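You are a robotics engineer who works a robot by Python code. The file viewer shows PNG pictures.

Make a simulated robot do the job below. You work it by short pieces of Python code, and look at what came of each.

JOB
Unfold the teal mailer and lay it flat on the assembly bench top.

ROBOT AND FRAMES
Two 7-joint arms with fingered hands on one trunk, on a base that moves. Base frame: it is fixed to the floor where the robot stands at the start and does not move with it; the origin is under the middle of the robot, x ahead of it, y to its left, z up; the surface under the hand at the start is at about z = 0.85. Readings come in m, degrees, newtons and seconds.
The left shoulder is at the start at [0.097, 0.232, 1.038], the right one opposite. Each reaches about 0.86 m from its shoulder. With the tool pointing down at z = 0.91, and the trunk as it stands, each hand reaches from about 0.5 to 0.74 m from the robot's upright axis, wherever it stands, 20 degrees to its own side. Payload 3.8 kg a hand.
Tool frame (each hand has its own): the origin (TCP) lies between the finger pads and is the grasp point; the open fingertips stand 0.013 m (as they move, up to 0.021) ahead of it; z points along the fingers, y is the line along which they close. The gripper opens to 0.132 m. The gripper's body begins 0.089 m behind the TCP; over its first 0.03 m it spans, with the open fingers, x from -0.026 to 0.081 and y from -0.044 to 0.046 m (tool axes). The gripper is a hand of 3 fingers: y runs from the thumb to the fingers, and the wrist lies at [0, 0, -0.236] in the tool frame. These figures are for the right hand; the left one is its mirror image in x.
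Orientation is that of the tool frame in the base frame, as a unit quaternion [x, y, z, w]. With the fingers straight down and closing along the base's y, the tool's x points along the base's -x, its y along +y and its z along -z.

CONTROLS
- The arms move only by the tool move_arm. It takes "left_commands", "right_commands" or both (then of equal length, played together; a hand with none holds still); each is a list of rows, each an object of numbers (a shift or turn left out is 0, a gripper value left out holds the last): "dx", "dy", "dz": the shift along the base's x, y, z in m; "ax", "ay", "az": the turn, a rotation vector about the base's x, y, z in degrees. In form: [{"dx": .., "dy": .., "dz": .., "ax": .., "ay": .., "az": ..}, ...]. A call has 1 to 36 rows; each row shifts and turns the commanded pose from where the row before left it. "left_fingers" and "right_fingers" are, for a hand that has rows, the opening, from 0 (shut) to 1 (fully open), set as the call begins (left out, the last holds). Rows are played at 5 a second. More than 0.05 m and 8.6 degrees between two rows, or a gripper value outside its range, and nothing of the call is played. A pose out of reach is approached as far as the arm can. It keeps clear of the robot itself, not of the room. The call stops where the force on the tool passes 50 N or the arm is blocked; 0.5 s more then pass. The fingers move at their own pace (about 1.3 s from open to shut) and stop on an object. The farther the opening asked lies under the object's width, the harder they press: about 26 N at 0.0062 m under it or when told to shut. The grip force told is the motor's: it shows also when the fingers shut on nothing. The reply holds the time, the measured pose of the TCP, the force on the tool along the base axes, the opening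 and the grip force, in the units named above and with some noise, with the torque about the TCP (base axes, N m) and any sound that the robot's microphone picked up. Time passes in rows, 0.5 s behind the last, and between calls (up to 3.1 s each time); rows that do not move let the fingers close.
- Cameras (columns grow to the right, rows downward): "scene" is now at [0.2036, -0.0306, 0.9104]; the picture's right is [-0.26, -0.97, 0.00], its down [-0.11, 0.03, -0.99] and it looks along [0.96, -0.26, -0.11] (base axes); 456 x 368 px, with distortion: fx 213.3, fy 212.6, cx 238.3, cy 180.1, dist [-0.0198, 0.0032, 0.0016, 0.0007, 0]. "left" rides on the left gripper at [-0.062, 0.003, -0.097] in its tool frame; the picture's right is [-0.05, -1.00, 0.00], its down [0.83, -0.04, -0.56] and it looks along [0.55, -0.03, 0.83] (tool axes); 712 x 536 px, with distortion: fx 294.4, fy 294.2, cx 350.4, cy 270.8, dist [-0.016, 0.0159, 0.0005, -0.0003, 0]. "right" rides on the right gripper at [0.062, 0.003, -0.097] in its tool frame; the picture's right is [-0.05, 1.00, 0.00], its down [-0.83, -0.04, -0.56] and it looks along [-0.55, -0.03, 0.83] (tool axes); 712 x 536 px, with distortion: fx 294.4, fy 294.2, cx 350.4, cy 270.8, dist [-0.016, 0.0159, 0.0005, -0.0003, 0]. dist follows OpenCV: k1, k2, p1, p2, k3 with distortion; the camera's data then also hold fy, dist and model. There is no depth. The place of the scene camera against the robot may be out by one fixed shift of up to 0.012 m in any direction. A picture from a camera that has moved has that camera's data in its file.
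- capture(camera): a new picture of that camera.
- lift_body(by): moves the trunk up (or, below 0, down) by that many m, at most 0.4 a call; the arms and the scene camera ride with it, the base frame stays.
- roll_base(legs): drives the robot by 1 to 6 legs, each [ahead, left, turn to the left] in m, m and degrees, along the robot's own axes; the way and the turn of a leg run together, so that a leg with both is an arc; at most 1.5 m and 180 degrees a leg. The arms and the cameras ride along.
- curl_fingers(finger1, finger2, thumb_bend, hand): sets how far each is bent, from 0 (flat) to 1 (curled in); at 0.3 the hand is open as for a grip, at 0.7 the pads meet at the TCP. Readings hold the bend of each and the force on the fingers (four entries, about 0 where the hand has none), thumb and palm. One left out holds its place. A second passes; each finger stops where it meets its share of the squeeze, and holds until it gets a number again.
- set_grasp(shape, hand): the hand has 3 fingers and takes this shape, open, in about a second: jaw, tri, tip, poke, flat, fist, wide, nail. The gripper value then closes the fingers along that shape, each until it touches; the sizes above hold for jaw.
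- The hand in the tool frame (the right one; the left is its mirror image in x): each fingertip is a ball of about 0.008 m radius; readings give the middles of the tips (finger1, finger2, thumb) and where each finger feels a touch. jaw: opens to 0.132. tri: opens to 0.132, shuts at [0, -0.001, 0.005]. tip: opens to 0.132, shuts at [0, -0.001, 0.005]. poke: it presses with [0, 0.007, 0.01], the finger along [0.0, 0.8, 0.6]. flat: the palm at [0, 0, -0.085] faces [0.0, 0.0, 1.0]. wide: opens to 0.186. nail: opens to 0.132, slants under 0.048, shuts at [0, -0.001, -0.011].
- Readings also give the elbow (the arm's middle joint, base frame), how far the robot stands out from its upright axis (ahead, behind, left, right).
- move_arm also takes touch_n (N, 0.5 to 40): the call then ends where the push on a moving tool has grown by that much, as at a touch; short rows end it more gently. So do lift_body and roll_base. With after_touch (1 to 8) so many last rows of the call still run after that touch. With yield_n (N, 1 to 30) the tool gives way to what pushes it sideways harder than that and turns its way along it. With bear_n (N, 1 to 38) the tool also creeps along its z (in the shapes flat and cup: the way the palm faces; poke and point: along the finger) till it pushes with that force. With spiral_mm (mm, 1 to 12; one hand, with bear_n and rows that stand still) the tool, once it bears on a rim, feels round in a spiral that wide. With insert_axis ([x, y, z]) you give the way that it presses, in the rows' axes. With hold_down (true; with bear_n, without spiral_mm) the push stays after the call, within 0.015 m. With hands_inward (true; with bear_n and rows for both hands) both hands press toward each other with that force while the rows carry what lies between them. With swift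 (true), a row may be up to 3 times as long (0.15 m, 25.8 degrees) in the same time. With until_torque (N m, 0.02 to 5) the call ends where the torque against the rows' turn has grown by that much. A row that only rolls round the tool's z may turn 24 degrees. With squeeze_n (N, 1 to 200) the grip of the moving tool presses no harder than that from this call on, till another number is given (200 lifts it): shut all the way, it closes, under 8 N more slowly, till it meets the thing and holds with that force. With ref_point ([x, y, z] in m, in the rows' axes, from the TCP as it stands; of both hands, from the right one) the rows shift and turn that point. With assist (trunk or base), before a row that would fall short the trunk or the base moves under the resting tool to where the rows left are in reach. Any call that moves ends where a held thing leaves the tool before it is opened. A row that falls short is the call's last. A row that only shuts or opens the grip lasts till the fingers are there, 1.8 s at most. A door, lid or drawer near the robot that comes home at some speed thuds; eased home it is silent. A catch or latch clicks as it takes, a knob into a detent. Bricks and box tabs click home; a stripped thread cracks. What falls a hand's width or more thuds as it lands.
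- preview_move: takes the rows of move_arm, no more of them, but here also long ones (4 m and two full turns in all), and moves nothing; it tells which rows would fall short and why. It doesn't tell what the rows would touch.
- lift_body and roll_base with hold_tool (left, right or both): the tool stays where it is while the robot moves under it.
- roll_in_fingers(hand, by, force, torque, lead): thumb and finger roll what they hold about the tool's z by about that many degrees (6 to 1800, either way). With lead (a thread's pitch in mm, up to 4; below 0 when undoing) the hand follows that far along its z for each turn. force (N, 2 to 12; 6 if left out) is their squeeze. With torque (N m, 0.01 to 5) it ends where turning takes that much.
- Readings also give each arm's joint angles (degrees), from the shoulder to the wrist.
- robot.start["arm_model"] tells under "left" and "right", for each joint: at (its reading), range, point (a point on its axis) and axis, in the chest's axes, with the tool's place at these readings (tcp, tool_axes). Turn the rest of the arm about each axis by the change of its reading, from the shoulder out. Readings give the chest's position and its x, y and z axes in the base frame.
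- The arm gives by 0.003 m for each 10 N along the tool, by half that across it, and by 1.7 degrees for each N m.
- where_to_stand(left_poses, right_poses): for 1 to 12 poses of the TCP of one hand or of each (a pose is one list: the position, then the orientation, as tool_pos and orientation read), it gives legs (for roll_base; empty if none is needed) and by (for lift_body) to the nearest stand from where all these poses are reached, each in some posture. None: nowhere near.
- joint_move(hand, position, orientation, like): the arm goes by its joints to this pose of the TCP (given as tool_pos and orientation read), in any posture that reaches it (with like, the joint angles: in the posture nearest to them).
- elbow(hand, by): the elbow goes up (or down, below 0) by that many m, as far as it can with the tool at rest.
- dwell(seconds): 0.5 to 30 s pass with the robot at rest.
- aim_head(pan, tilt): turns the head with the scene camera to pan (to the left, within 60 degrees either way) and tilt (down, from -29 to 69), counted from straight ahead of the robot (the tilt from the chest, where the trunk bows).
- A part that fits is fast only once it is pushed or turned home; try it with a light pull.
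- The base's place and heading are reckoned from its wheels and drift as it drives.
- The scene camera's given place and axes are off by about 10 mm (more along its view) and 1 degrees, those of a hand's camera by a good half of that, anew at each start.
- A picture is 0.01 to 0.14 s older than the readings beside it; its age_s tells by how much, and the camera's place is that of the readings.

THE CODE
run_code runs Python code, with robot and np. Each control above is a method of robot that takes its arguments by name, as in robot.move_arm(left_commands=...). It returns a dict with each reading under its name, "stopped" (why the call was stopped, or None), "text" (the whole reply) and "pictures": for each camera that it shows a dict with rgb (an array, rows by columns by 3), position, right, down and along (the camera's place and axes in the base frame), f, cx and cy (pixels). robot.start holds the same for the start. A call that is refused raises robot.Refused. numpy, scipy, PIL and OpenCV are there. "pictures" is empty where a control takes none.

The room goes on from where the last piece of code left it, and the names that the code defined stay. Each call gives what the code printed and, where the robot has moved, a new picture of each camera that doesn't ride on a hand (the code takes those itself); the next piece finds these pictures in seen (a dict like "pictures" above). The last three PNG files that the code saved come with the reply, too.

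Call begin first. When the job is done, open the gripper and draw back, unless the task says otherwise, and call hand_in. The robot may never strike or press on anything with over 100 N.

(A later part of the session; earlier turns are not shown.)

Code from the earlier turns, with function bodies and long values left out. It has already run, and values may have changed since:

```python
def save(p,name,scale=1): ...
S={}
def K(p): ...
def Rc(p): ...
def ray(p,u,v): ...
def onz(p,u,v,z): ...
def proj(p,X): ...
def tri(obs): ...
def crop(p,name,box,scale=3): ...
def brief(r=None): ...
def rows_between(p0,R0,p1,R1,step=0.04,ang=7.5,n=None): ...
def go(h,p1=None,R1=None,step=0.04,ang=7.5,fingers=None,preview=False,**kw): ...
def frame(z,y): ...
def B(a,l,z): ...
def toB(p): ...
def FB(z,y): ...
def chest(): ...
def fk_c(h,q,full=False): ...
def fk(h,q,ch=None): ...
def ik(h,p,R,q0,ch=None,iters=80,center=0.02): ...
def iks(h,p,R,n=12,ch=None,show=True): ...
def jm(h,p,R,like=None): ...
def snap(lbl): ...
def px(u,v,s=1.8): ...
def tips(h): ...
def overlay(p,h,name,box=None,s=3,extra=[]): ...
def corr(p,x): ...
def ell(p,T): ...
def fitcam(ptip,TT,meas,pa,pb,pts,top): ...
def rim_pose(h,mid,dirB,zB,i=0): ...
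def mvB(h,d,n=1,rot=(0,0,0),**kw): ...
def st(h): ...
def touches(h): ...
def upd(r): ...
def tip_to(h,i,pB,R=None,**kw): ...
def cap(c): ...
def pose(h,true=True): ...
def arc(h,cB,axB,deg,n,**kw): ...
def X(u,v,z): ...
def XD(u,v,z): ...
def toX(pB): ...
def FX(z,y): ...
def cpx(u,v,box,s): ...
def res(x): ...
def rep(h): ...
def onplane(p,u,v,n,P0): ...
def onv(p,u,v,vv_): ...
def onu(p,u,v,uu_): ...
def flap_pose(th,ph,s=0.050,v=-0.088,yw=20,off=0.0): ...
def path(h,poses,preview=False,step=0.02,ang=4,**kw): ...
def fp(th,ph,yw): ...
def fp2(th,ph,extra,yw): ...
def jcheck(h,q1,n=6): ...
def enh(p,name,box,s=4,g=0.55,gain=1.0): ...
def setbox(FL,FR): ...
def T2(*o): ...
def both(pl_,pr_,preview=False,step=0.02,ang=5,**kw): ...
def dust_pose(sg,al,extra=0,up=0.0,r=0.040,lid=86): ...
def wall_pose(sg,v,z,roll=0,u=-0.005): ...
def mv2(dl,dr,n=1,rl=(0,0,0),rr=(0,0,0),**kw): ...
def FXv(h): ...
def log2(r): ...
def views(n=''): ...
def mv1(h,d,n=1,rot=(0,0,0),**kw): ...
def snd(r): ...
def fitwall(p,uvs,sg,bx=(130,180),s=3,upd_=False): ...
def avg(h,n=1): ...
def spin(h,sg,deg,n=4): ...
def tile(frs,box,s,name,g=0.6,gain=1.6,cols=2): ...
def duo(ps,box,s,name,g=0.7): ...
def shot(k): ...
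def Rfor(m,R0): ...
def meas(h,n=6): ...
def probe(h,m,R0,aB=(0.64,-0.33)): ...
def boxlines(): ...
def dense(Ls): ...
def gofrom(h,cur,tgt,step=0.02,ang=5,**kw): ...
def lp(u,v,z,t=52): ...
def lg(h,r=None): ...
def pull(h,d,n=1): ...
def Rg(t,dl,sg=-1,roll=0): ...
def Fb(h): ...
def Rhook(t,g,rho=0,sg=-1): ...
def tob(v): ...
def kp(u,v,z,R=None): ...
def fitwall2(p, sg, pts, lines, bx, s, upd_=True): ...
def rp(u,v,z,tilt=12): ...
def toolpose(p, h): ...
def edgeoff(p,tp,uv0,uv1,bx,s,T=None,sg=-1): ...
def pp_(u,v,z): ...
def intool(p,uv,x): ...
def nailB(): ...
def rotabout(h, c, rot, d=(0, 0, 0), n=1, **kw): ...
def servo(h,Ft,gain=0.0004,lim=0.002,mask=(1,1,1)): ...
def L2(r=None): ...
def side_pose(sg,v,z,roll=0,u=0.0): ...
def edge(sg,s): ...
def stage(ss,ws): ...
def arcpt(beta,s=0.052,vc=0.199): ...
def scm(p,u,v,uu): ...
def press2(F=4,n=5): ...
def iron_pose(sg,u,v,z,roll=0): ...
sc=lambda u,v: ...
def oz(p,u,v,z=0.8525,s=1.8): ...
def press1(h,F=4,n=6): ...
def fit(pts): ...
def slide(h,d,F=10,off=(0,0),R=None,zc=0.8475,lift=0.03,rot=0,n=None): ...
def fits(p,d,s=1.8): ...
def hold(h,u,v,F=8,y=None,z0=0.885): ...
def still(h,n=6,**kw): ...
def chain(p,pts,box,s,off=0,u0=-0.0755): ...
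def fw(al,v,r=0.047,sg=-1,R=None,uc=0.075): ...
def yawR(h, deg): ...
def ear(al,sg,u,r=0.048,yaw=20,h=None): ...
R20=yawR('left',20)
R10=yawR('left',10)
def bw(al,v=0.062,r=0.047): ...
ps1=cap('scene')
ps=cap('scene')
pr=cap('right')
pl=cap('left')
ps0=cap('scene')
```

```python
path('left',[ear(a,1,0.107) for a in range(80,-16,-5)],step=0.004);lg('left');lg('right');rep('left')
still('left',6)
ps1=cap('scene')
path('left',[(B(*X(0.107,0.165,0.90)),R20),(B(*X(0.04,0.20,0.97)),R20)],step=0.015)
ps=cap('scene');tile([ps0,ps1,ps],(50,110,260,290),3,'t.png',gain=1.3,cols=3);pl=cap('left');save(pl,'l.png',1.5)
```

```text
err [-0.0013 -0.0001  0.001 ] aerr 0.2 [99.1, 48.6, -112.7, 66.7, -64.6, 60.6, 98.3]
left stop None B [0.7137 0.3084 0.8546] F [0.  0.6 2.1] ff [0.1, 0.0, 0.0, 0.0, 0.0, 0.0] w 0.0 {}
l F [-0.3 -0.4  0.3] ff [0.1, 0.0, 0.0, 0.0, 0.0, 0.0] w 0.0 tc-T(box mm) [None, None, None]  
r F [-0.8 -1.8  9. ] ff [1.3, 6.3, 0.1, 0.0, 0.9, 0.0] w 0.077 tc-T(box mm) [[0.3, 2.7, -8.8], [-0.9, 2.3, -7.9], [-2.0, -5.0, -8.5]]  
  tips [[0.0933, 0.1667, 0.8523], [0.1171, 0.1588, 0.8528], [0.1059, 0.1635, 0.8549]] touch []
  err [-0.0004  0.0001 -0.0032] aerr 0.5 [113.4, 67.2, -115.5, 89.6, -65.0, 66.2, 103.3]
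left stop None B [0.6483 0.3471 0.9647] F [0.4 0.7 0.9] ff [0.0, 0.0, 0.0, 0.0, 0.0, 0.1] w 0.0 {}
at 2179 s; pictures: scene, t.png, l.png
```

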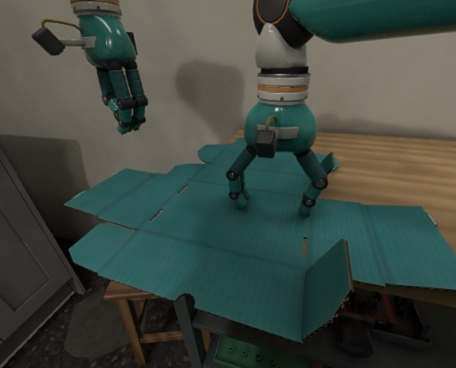

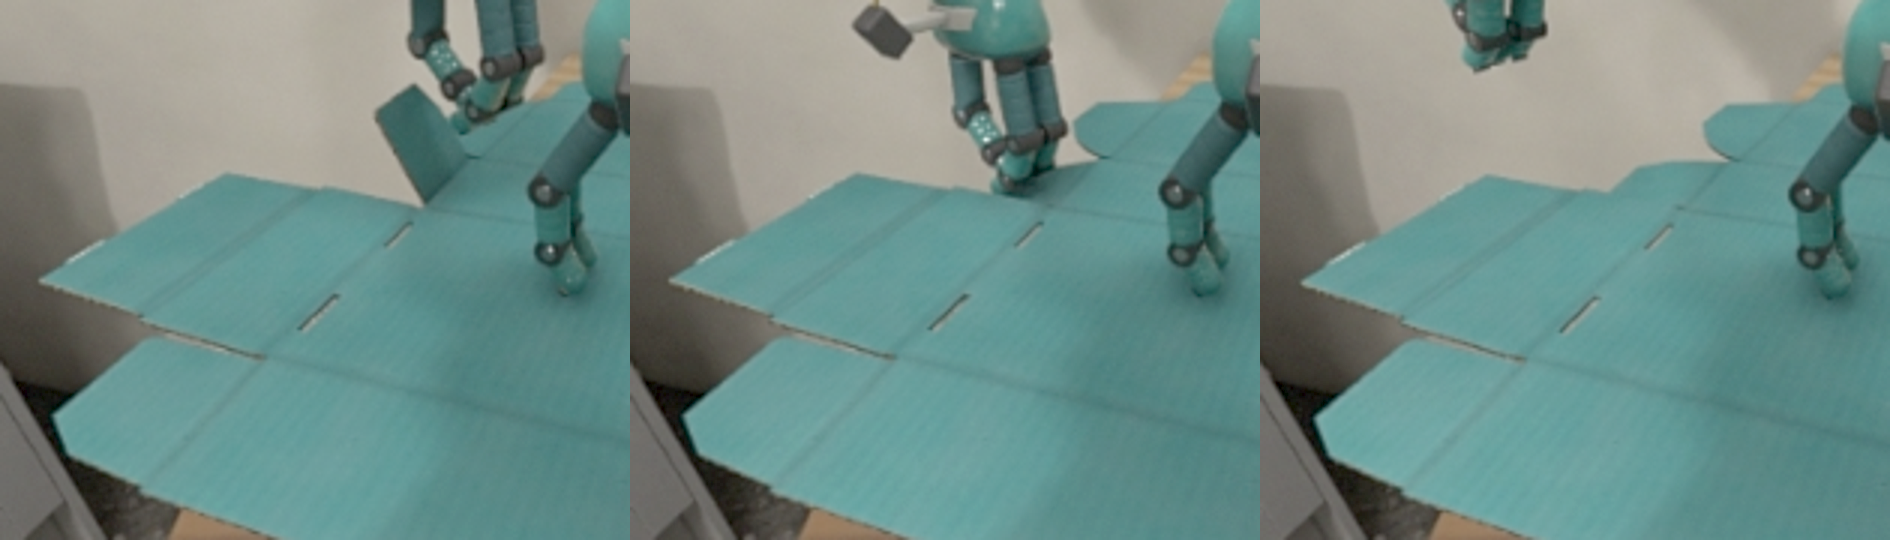

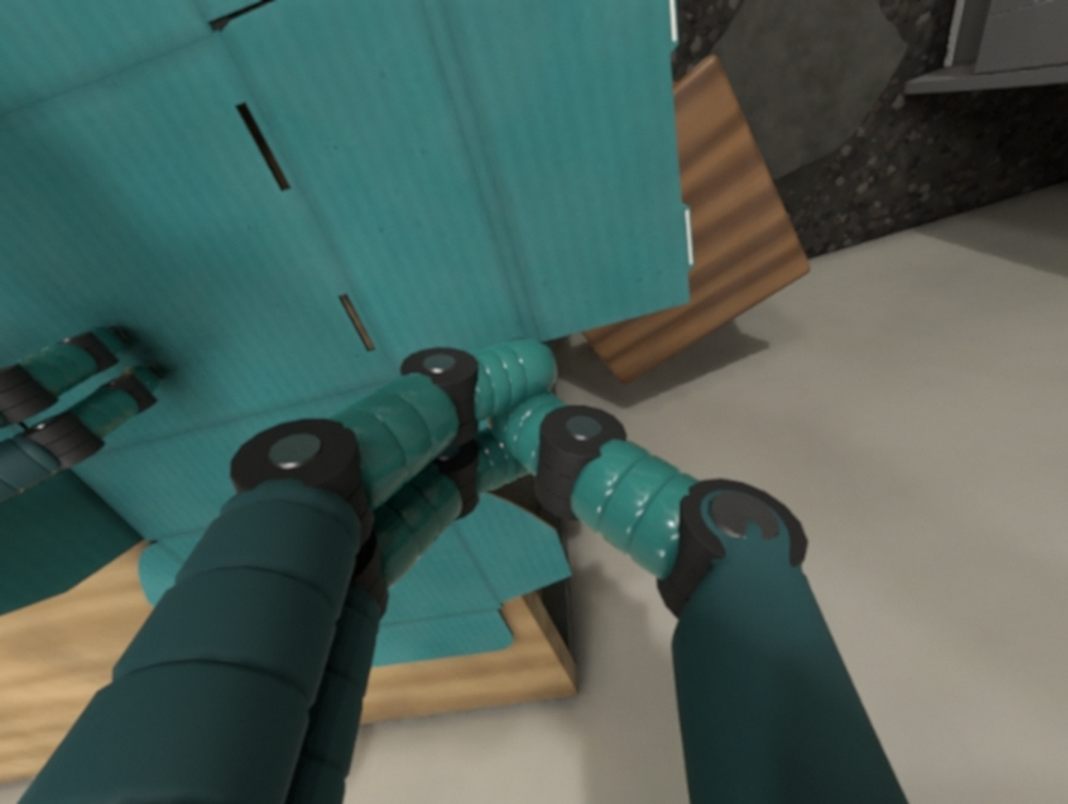

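```python
path('left',[(B(*X(0.0,0.175,0.90)),R20)],step=0.02)
path('left',[ear(5,1,0.0,r=0.06),ear(-7,1,0.0,r=0.06)],step=0.003);rep('left')
still('left',6)
ps1=cap('scene')
path('left',[(B(*X(0.0,0.175,0.90)),R20),(B(*X(0.04,0.20,0.97)),R20)],step=0.015)
ps2=cap('scene');bx=(50,110,260,290);tile([ps,ps1,ps2],bx,3,'t.png',gain=1.3,cols=3)
```

```text
err [ 0.0012 -0.0005  0.0055] aerr 0.3 [110.1, 66.2, -118.4, 100.4, -73.1, 56.9, 115.0]
left stop None B [0.6104 0.3218 0.9048] F [-0.5  0.1  0.2] ff [0.0, 0.0, 0.1, 0.1, 0.1, 0.0] w 0.0 {}
  err [-0.0014  0.0006 -0.0005] aerr 0.4 [105.9, 63.2, -120.4, 98.7, -75.2, 51.8, 115.5]
left stop None B [0.6069 0.3233 0.8577] F [0.8 0.9 0.2] ff [0.0, 0.1, 0.0, 0.0, 0.1, 0.0] w 0.0 {}
  tips [[-0.0139, 0.1791, 0.8556], [0.0099, 0.1712, 0.856], [-0.0013, 0.1758, 0.8581]] touch []
  err [ 0.0038 -0.0003  0.0003] aerr 0.1 [113.3, 67.0, -114.4, 88.7, -65.4, 67.6, 103.5]
left stop None B [0.6526 0.3467 0.9694] F [-0.5  0.3  0.5] ff [0.1, 0.0, 0.0, 0.0, 0.1, 0.1] w 0.0 {}
at 2192 s; pictures: scene, t.png
```

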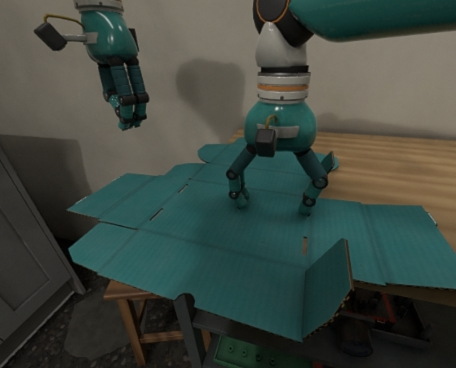

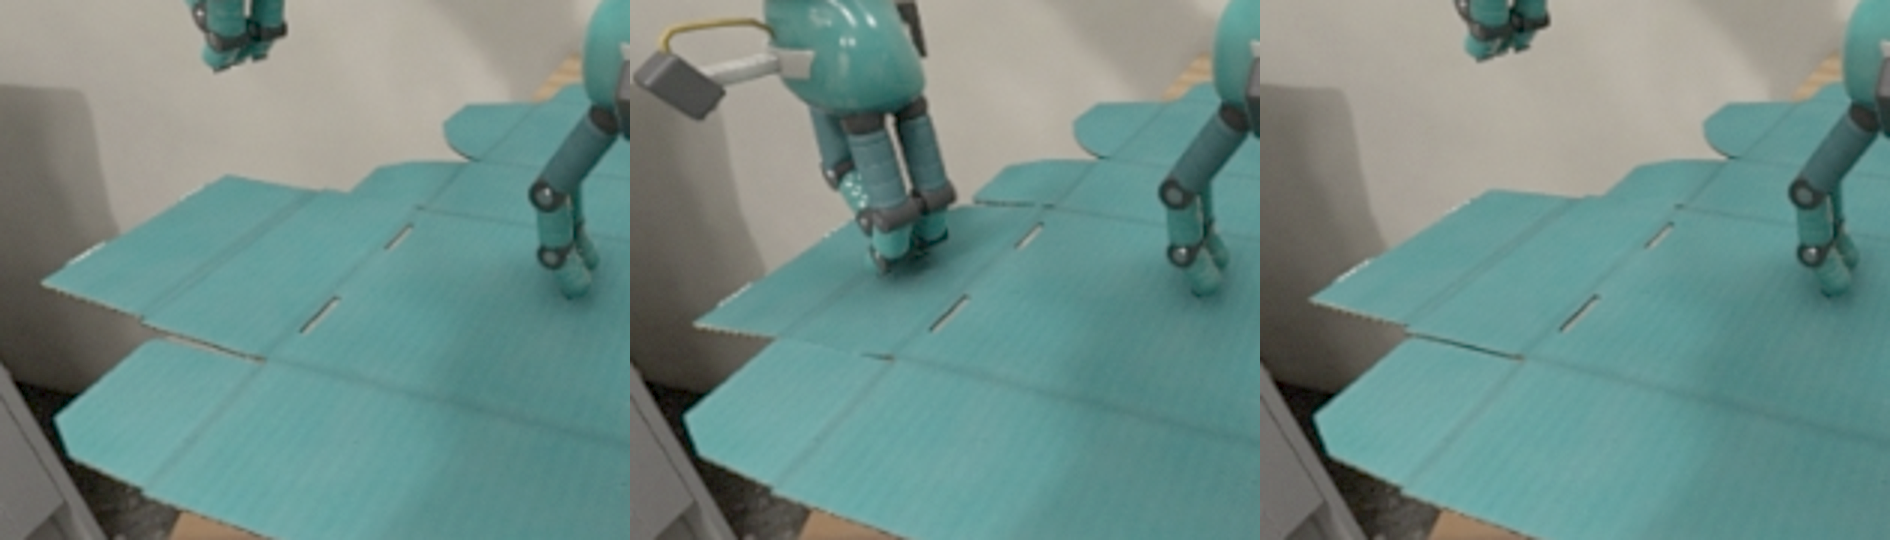

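```python
mv1('right',(0,0,0.10),n=5)
RR20=yawR('right',20)
path('right',[(B(0.58,-0.22,1.0),RR20)],step=0.03);still('right',10,right_fingers=0.0)
upd(robot.aim_head(pan=0,tilt=35))
upd(robot.set_grasp(shape='wide',hand='left'));still('left',8);print(S['left_fingertips'])
path('left',[(B(*X(0.03,-0.015,0.95)),FX([0,0,-1],[0,-1,0]))],step=0.03)
slide('left',(0.0,-0.11),off=(0.03,-0.015),lift=0.08,zc=0.848,rot=1.2)
pl=cap('left');save(pl,'l.png',1.8)
```

```text
err [0.0031 0.0023 0.0019] aerr 0.5 [77.2, 72.5, -55.7, 107.1, -85.8, 95.5, 123.6]
right stop None B [ 0.5832 -0.2191  1.0008] F [0.9 0.2 0.3] ff [0.1, 0.1, 0.0, 0.0, 0.0, 0.0] w 0.0788 {}
[[-0.0115, 0.102, -0.0126], [0.0119, 0.1024, -0.0114], [0.0012, -0.1024, -0.0154]]
  err [-0.0015 -0.0023  0.0006] aerr 0.2 [118.1, 40.5, -113.5, 88.3, -61.6, 61.1, 146.6]
left stop None B [0.6316 0.1294 0.95  ] F [-0.6 -0.6 -0.1] ff [0.0, 0.0, 0.1, 0.0, 0.0, 0.0] w 0.1858 {}
left stop None pos [ 0.6442 -0.0297  0.8611] err [-0.0015  0.0034  0.0011] aerr 0.3 F [-0.5, 0.8, 1.0] w 0.1858 0.1
left stop None pos [ 0.6456 -0.034   0.8476] err [-0.0001 -0.0009  0.0006] aerr 0.2 F [-0.2, 0.9, 1.2] w 0.1858 0.0
l F [-1.7 -0.5 10.6] ff [3.5, 3.0, 0.1, 0.0, 4.2, 0.1] w 0.1858 tc-T(box mm) [[0.0, 1.2, -7.1], [-1.7, -0.1, -6.4], [0.0, -0.6, -7.0]]  
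l F [-0.2  4.5 13.6] ff [2.9, 5.4, 0.0, 0.1, 5.6, 0.0] w 0.1858 tc-T(box mm) [[1.1, 0.6, -5.4], [-1.0, -0.8, -6.5], [0.3, -0.1, -6.6]]  []
l F [ 1.3  3.2 11.4] ff [3.2, 3.4, 0.1, 0.0, 4.9, 0.0] w 0.1844 tc-T(box mm) [[0.4, -1.4, -5.7], [-1.2, -0.4, -5.5], [-0.2, 0.6, -7.0]]  []
at 2229 s; pictures: scene, l.png
```

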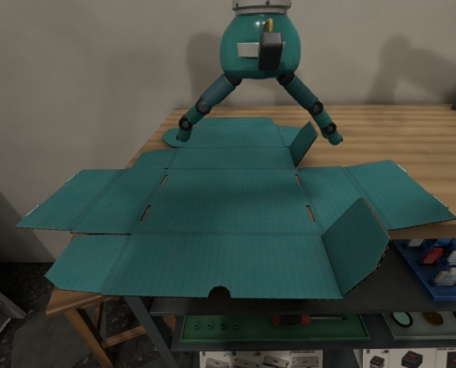

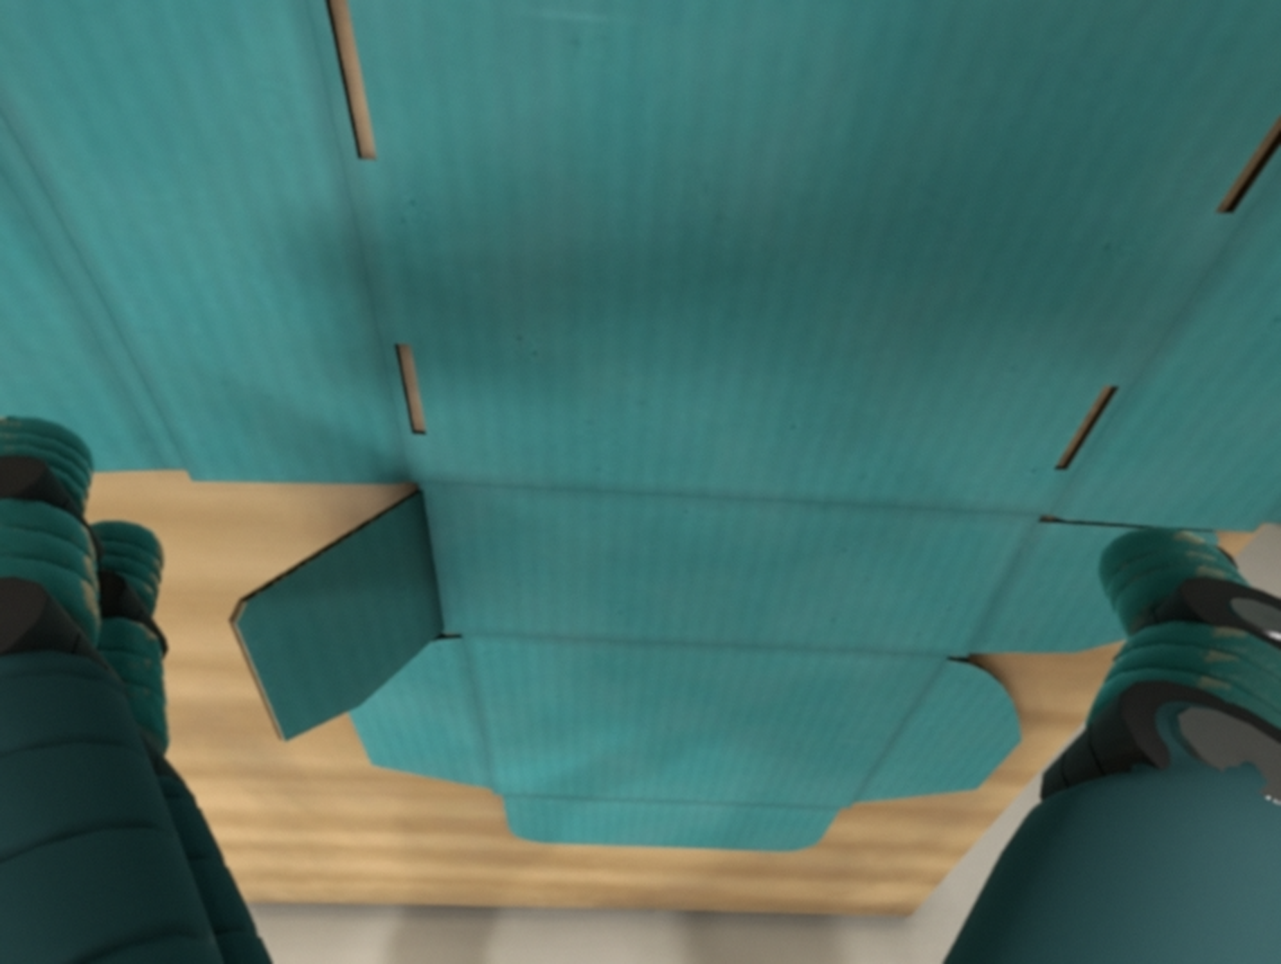

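```python
fits(pl,{'FR':[None,(366,158)],'BR':[(403,345),(419,433)],'FL':[None,(1226,211)],'BL':[(1110,387),(1062,468)]})
def holdw(h,u,v,F=8,R=None):
    R=R or FX([0,0,-1],[0,1,0] if h=='right' else [0,-1,0])
    go(h,B(*X(u,v,0.862)),R,step=0.025);go(h,B(*X(u,v,0.847)),R,step=0.004);press1(h,F,8)
holdw('left',0.025,0.03)
RR20=yawR('right',20)
path('right',[(B(*X(-0.09,-0.13,0.98)),RR20),(B(*X(-0.103,-0.088,0.965)),RR20),(B(*X(-0.103,-0.088,0.91)),RR20)],step=0.02)
path('right',[ear(a,-1,-0.103) for a in range(80,-16,-5)],preview=True)
print(S['right_fingertips'])
upd(robot.aim_head(pan=-10,tilt=40))
ps0=cap('scene');save(ps0,'s.png',2)
```

```text
box [0.6001 0.0623] yaw -0.9 res mm [[0.5, 1.4], [-0.0, 1.9], [-0.2, 1.8], [0.5, -1.0], [0.0, -2.3], [-0.7, -1.9]]
left stop None pos [ 0.629  -0.0703  0.861 ] err [ 0.0006 -0.0004 -0.001 ] aerr 0.3 F [0.1, -0.1, 0.0] w 0.1855 0.1
left stop None pos [ 0.6292 -0.0703  0.849 ] err [ 0.0008 -0.0004  0.002 ] aerr 0.2 F [-0.1, 0.6, 0.3] w 0.1855 0.0
l F [-0.5 -0.4  8.2] ff [0.3, 4.7, 0.1, 0.1, 2.9, 0.0] w 0.186 tc-T(box mm) [None, [-0.6, 0.5, -6.5], [0.2, -0.9, -7.3]]  
  err [-0.0016 -0.0021  0.0007] aerr 0.1 [78.2, 44.9, -67.0, 119.0, -99.1, 93.1, 159.6]
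right stop None B [ 0.4957 -0.0254  0.9101] F [ 0.9 -0.5 -0.2] ff [0.0, 0.0, 0.0, 0.0, 0.1, 0.0] w 0.0001 {}
20 every row is in reach
[[0.0122, 0.0018, 0.003], [-0.012, 0.0006, 0.0042], [-0.0001, -0.001, 0.0023]]
at 2243 s; pictures: scene, s.png
```

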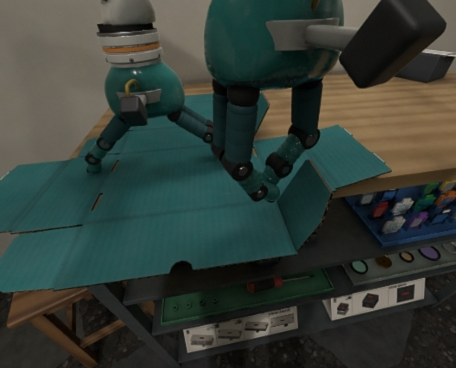

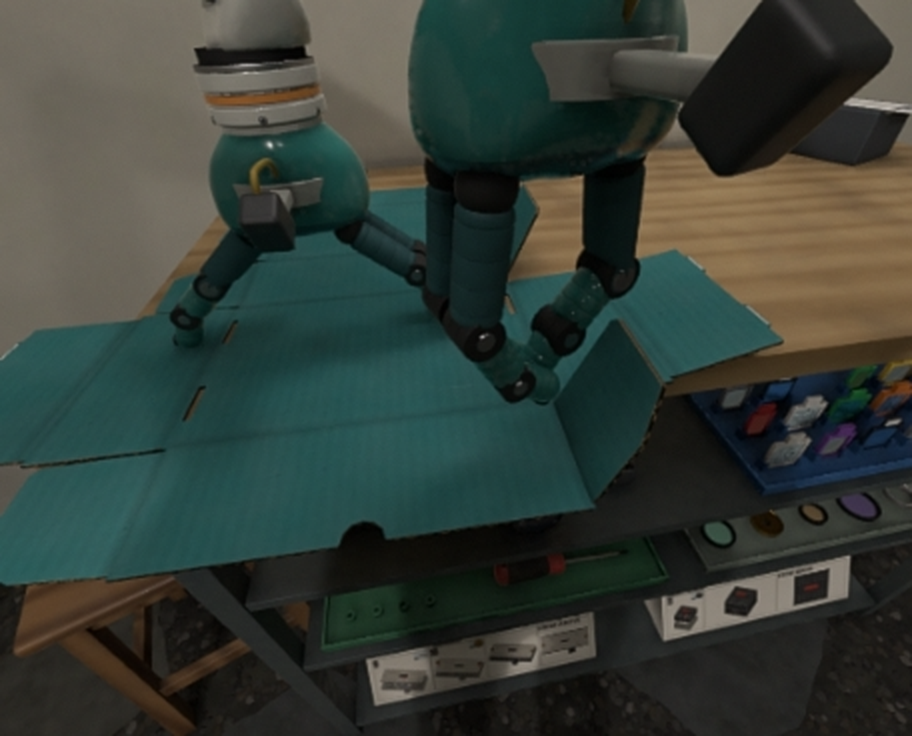

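```python
path('right',[ear(a,-1,-0.103) for a in range(80,-16,-5)],step=0.004);lg('left');lg('right');rep('right')
still('right',6)
ps1=cap('scene')
path('right',[(B(*X(-0.103,-0.165,0.90)),RR20),(B(*X(-0.06,-0.24,1.0)),RR20)],step=0.015)
ps=cap('scene');tile([ps1,ps],(136,90,456,330),3,'t.png',gain=1.3,cols=2);pr=cap('right');save(pr,'r.png',1.5)
```

```text
err [-0.      0.0018 -0.0008] aerr 0.2 [68.4, 55.2, -68.8, 121.9, -106.0, 86.8, 150.9]
right stop None B [ 0.4953 -0.096   0.8517] F [ 0.5 -0.1  0.7] ff [0.0, 0.0, 0.0, 0.0, 0.0, 0.1] w 0.0001 {}
l F [-0.5 -0.4  8.2] ff [2.5, 2.7, 0.0, 0.0, 2.2, 0.0] w 0.1857 tc-T(box mm) [[1.7, 0.9, -6.4], [0.9, 1.3, -5.1], [-0.2, 0.1, -8.2]]  
r F [-0.   0.1  0.1] ff [0.0, 0.0, 0.0, 0.0, 0.0, 0.1] w 0.0001 tc-T(box mm) [None, None, None]  
  tips [[-0.1144, -0.1636, 0.85], [-0.092, -0.1562, 0.8493], [-0.1026, -0.1618, 0.8512]] touch []
  err [ 0.0007 -0.0002 -0.0012] aerr 0.4 [78.5, 71.3, -56.6, 117.8, -84.6, 95.3, 134.6]
right stop None B [ 0.5382 -0.1752  0.9982] F [-0.4 -0.7  0.6] ff [0.0, 0.0, 0.1, 0.0, 0.0, 0.0] w 0.0001 {}
at 2259 s; pictures: scene, t.png, r.png
```

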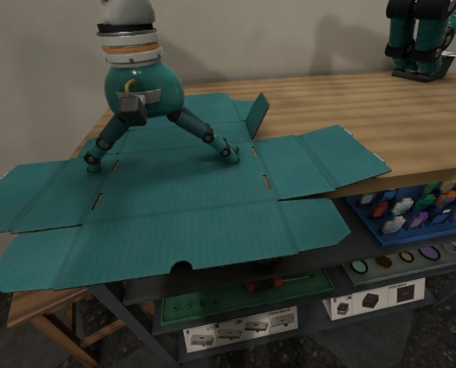

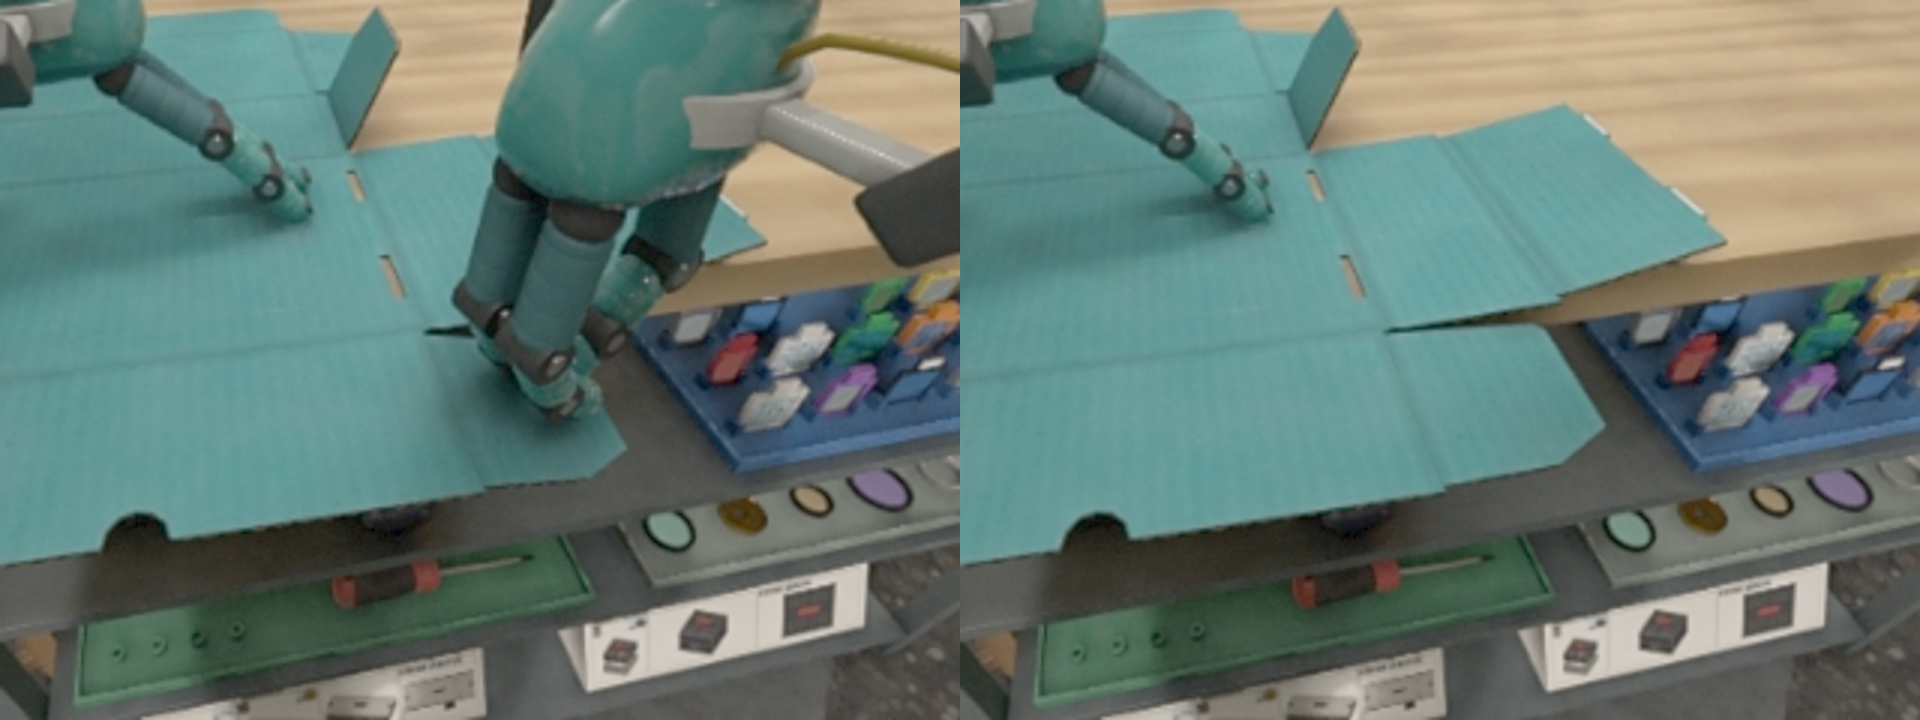

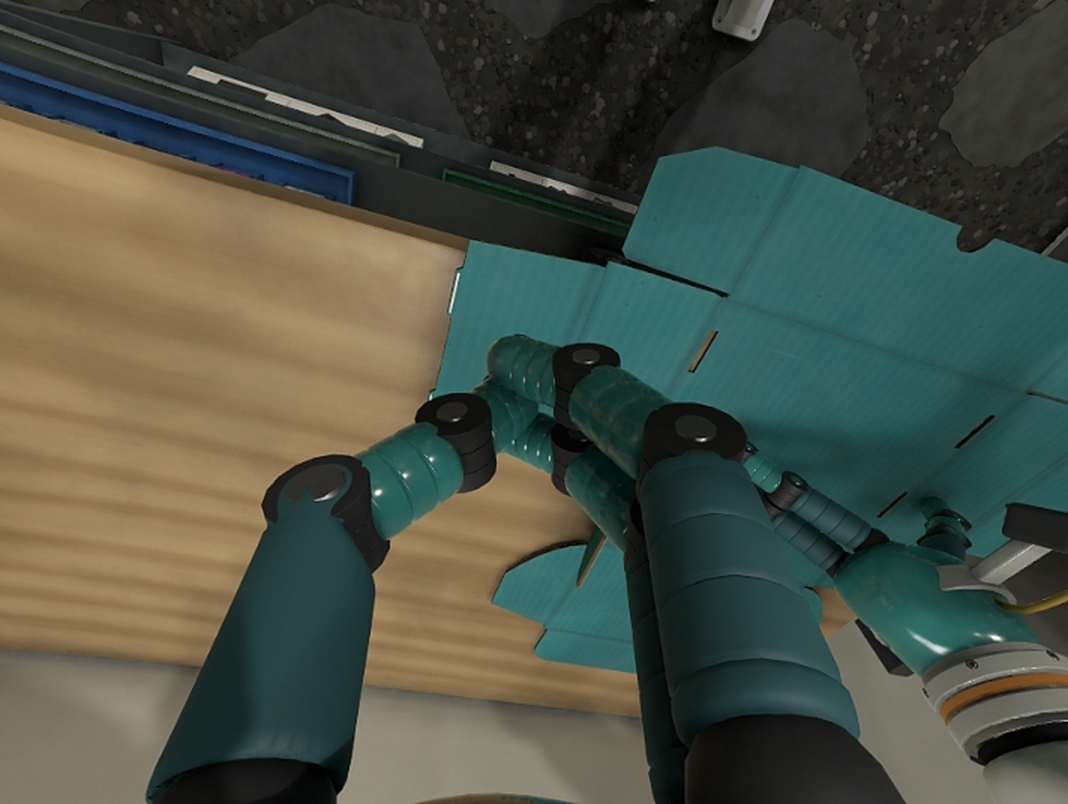

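```python
path('right',[(B(0.50,-0.30,1.02),RR20)],step=0.03)
upd(robot.aim_head(pan=-5,tilt=35))
press1('left',10)
def turn(h,deg,dB,F=10):
    n=int(max(abs(deg)/1.0,np.linalg.norm(dB)/0.003))+1
    v=B(dB[0],dB[1],0)/n
    r=upd(robot.move_arm(**{h+'_commands':[dict(dx=v[0],dy=v[1],az=deg/n)]*n+[{}]*2}));lg(h,r);print(S[h+'_joint angles'],S[h+'_moment'],toB(pose(h)[0]));return r
p0=cap('left')
turn('left',-30,(0.02,-0.02))
p1=cap('left');tile([p0,p1],(0,0,712,536),1,'t.png',gain=1.1)
```

```text
err [0.     0.0006 0.0002] aerr 0.6 [68.7, 95.4, -50.6, 120.8, -77.1, 89.5, 115.4]
right stop None B [ 0.5007 -0.2985  1.0209] F [ 0.1 -0.5  0.3] ff [0.0, 0.0, 0.1, 0.0, 0.1, 0.0] w 0.0001 {}
l F [-1.1 -0.6 10.4] ff [4.3, 1.8, 0.0, 0.0, 4.3, 0.0] w 0.1859 tc-T(box mm) [[1.6, -1.3, -6.2], [-0.1, -0.1, -7.6], [0.7, 1.4, -7.0]]  
l F [ 1.6 -0.4  9.5] ff [3.9, 3.0, 0.0, 0.0, 2.9, 0.0] w 0.1858 tc-T(box mm) [[-0.1, 0.7, -5.7], [-0.9, 0.0, -6.1], [1.0, 0.2, -8.3]]  []
[104.7, 25.6, -109.9, 72.1, -68.3, 59.0, 119.4] [-0.27, 0.33, 0.43] [0.6479 0.0701 0.8448]
at 2275 s; pictures: scene, t.png
```

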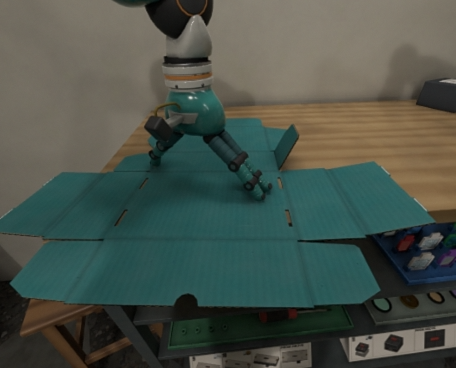

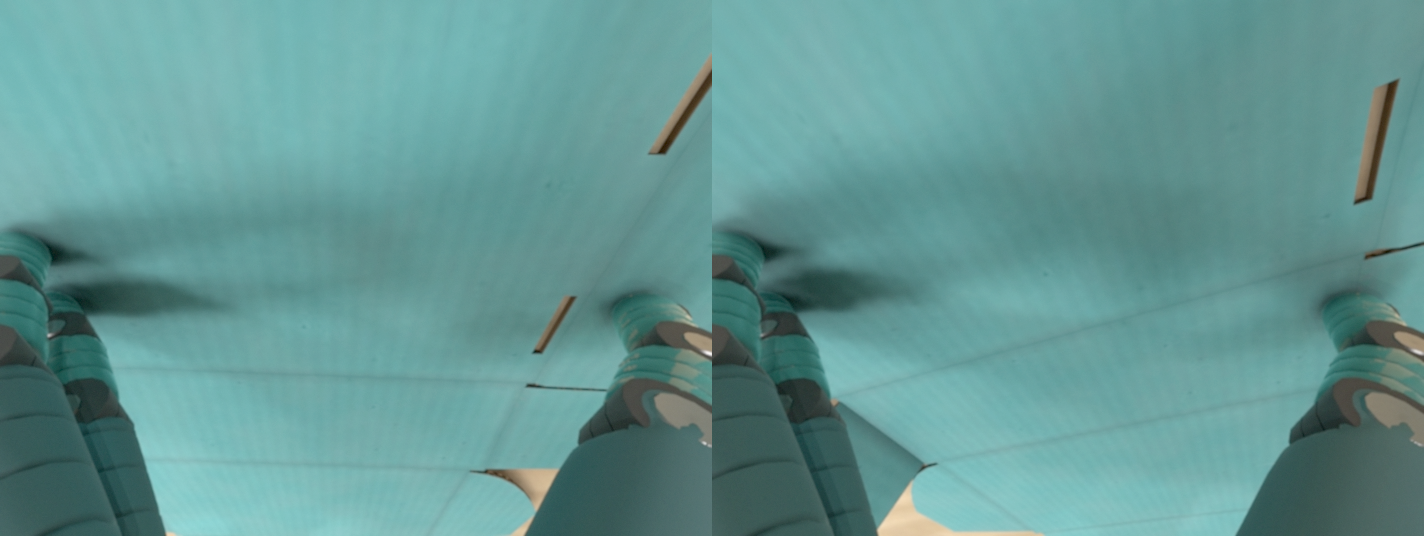

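```python
mv1('left',(0,0,0.06),n=4)
path('left',[(B(0.56,0.20,1.02),FB([0,0,-1],[0,-1,0]))],step=0.03)
pl=cap('left');save(pl,'l.png',1.8);pr=cap('right');save(pr,'r.png',1.5)
upd(robot.aim_head(pan=15,tilt=35));ps=cap('scene');save(ps,'s.png',2.5)
```

```text
err [ 0.0014 -0.0012  0.0007] aerr 0.4 [128.5, 59.7, -114.7, 110.2, -62.0, 64.3, 151.3]
left stop None B [0.5609 0.2001 1.0209] F [-0.1  0.2 -0.6] ff [0.0, 0.0, 0.0, 0.0, 0.0, 0.0] w 0.1858 {}
at 2284 s; pictures: scene, l.png, r.png, s.png
```

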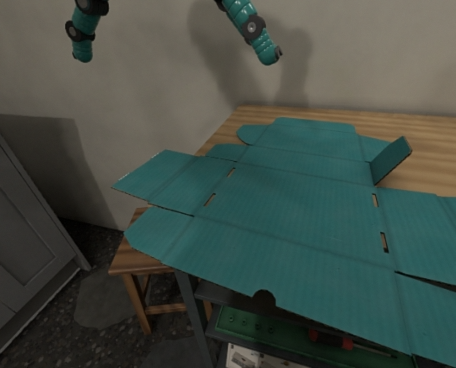

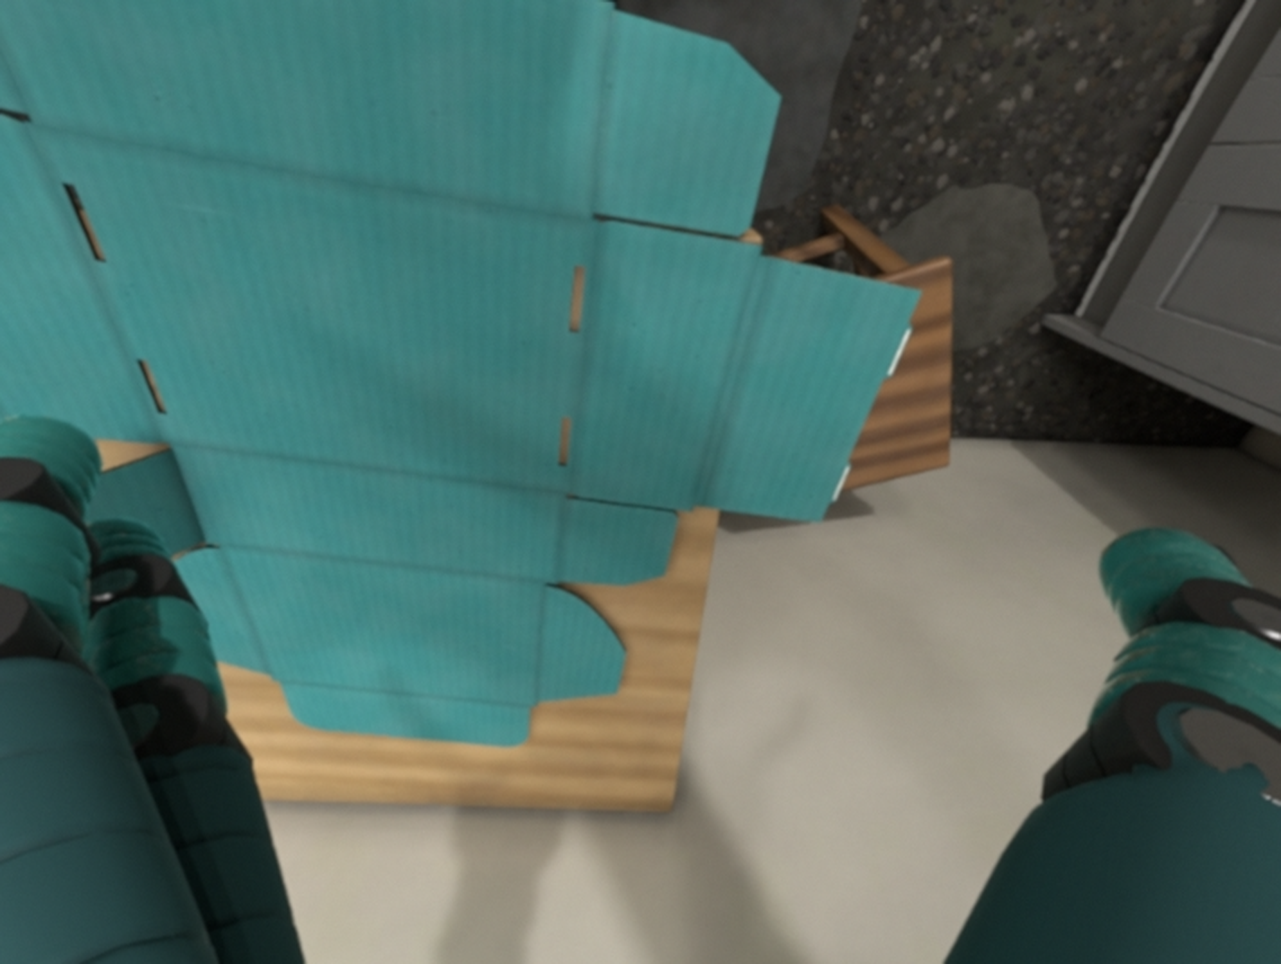

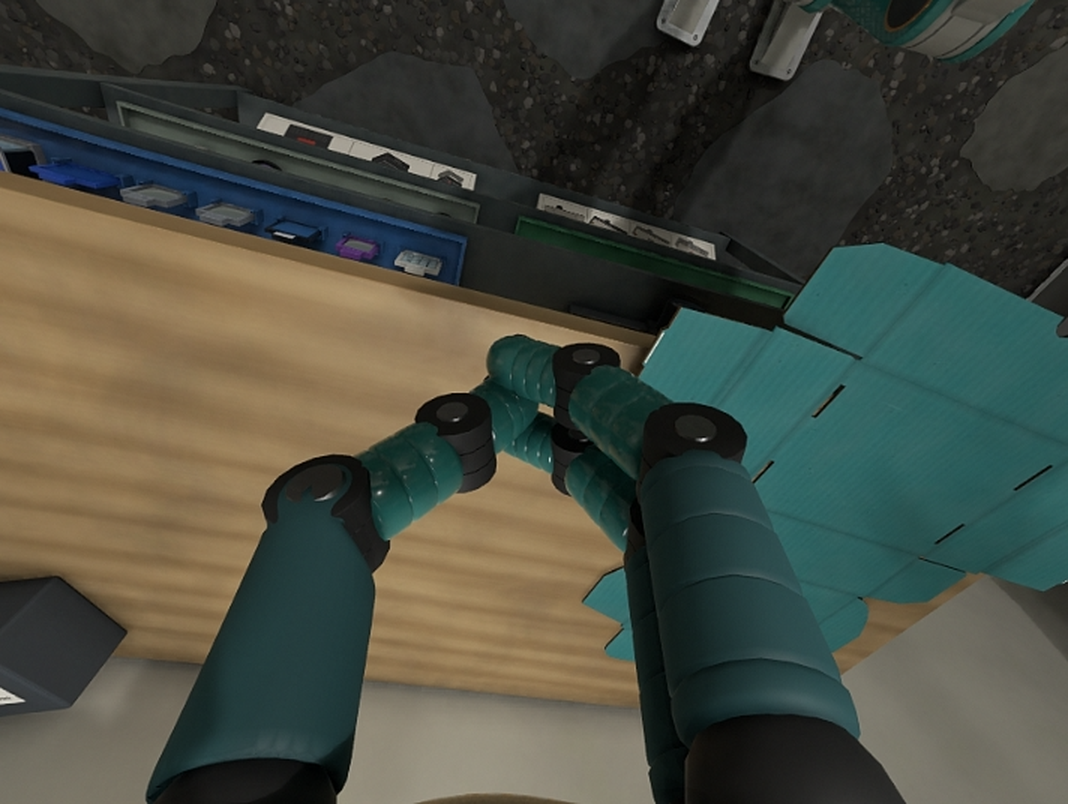

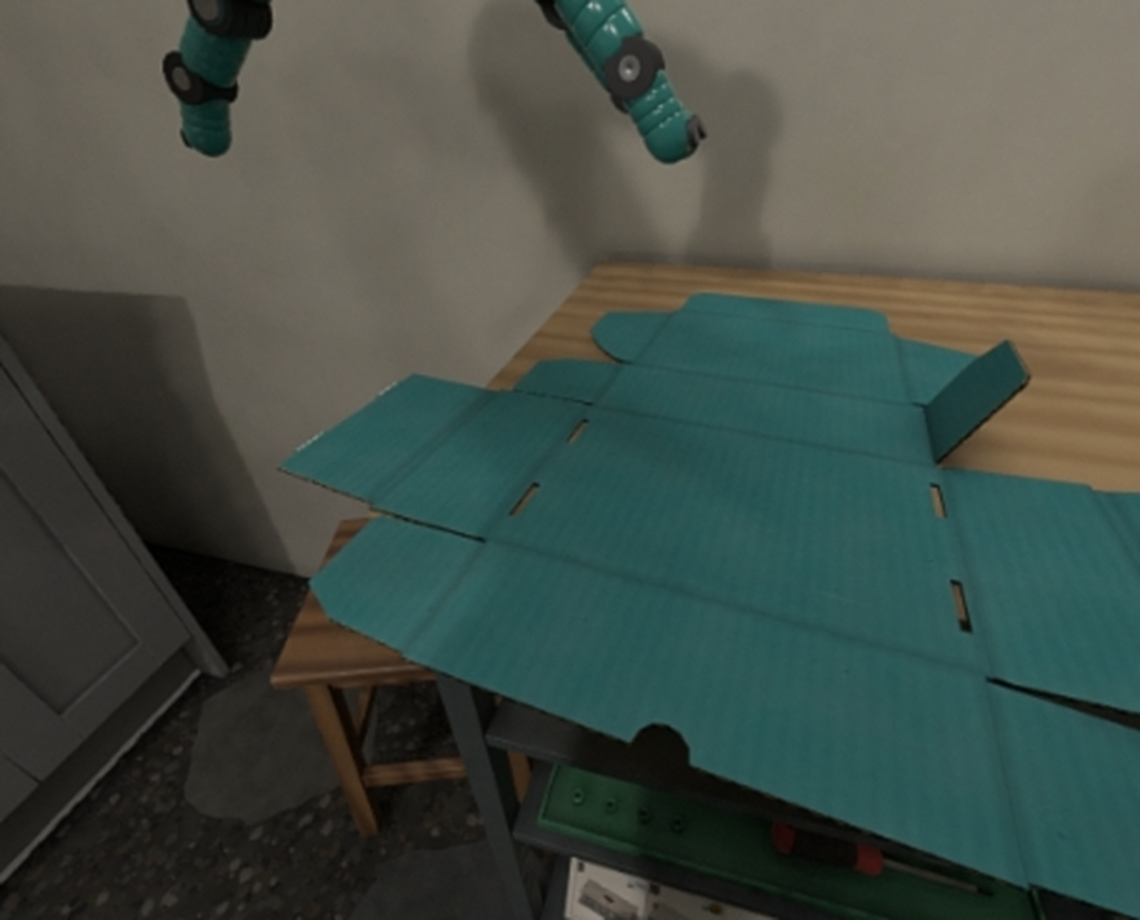

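```python
fits(pl,{'FR':[(69,184),(101,260)],'BR':[(142,360),(163,412)],'FL':[(579,267),(575,331)],'BL':[(567,418),(563,464)]})
print('ear corner',oz(pl,740,236,.851),'bench corner',oz(pl,762,236,.85))
upd(robot.aim_head(pan=5,tilt=35))
def drag(h,dB,deg=0,F=14):
    press1(h,F,8)
    n=int(max(abs(deg)/1.0,np.linalg.norm(dB)/0.003))+1;m=int(np.ceil(n/34));n=int(np.ceil(n/m))
    v=B(dB[0],dB[1],0)/n/m
    for i in range(m):
        r=upd(robot.move_arm(**{h+'_commands':[dict(dx=v[0],dy=v[1],az=deg/n/m)]*n+[{}]*2}));lg(h,r)
        if r['stopped']:break
    print(S[h+'_joint angles'],S[h+'_moment'],toB(pose(h)[0]))
path('left',[(B(*X(0.035,-0.03,0.93)),FX([0,0,-1],[0,-1,0]))],step=0.03)
holdw('left',0.035,-0.03,F=14)
p0=cap('left')
drag('left',(-0.004,0.10))
p1=cap('left');tile([p0,p1],(0,0,712,536),1,'t.png',gain=1.1)
```

```text
box [0.5921 0.0592] yaw -5.8 res mm [[1.4, 1.5], [0.3, 1.6], [-0.3, 1.9], [-1.0, 2.2], [1.5, -2.4], [0.2, -1.5], [-0.6, -1.7], [-1.5, -1.6]]
ear corner [0.5331 0.2465 0.851 ] bench corner [0.5328 0.2566 0.85  ]
  err [ 0.0017  0.0012 -0.0006] aerr 0.4 [116.8, 24.3, -109.8, 76.2, -60.1, 63.3, 148.1]
left stop None B [0.6252 0.0259 0.9299] F [ 0.2 -0.3 -0.1] ff [0.0, 0.1, 0.1, 0.1, 0.0, 0.0] w 0.1858 {}
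left stop None pos [ 0.6077 -0.1324  0.8606] err [-0.0024  0.001  -0.0014] aerr 0.1 F [0.5, -0.3, 0.3] w 0.1858 0.1
left stop None pos [ 0.6124 -0.1327  0.8482] err [0.0023 0.0007 0.0012] aerr 0.3 F [-0.6, 0.1, 1.4] w 0.1858 0.0
l F [-0.7 -1.1  9.2] ff [5.3, 0.0, 0.0, 0.0, 3.9, 0.0] w 0.186 tc-T(box mm) [[0.2, -0.4, -6.4], None, [0.1, -0.7, -6.3]]  
l F [-1.9  0.1 14.6] ff [6.7, 1.9, 0.1, 0.0, 6.1, 0.0] w 0.1856 tc-T(box mm) [[-0.3, -1.2, -5.8], [-1.2, 0.0, -7.1], [-0.2, 0.0, -6.3]]  
l F [ 0.7 -5.7 14.8] ff [7.3, 0.0, 0.0, 0.0, 7.2, 0.1] w 0.1856 tc-T(box mm) [[-0.3, 0.1, -6.8], None, [-0.2, 0.7, -6.9]]  []
[109.3, 33.9, -117.6, 86.6, -68.7, 50.9, 147.3] [0.09, 0.04, -0.01] [0.6219 0.1201 0.844 ]
at 2315 s; pictures: scene, t.png
```

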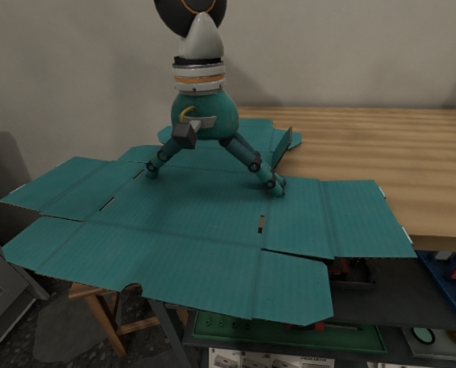

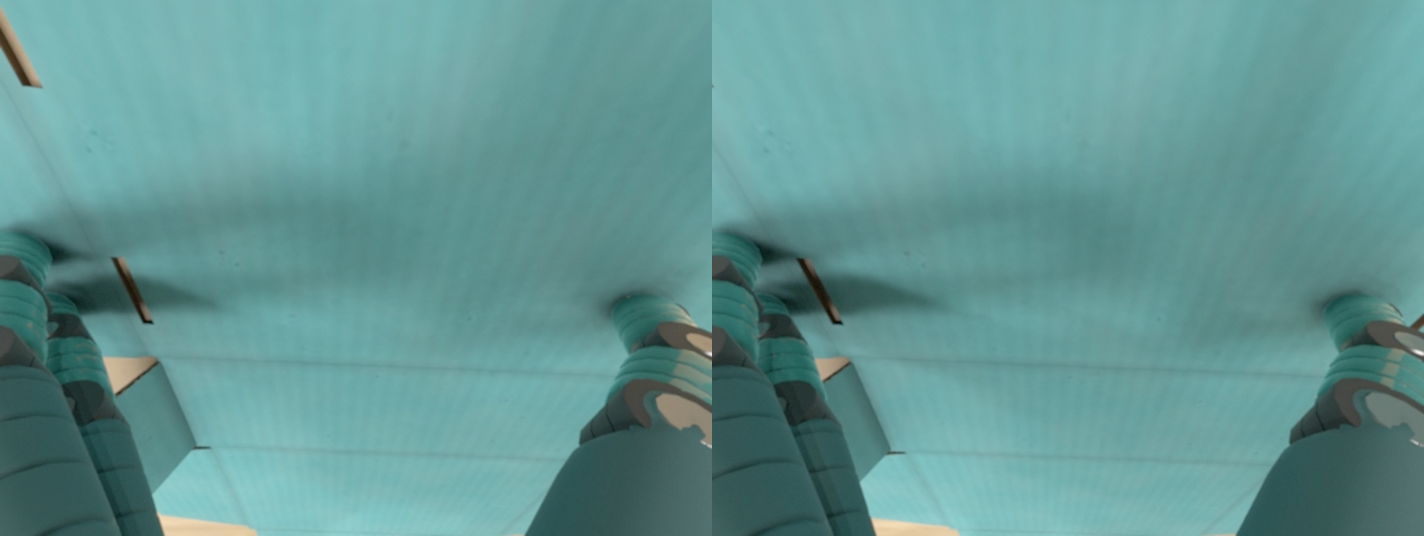

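```python
p0=cap('left')
drag('left',(0.055,0.004))
p1=cap('left');tile([p0,p1],(0,0,712,536),1,'t.png',gain=1.1)
```

```text
l F [ 0.7 -5.7 14.8] ff [7.3, 0.0, 0.0, 0.0, 7.2, 0.1] w 0.1856 tc-T(box mm) [[-0.3, 0.0, -6.8], None, [-0.2, 0.6, -6.9]]  
l F [-8.7 -2.1 13.3] ff [6.5, 1.7, 0.0, 0.0, 5.4, 0.1] w 0.186 tc-T(box mm) [[-0.2, 0.2, -5.6], [1.2, -0.7, -6.2], [-0.0, -0.2, -6.9]]  []
[105.0, 31.1, -114.1, 71.2, -64.4, 56.9, 135.2] [-0.24, 0.08, -0.05] [0.6727 0.1282 0.8437]
at 2322 s; pictures: scene, t.png
```

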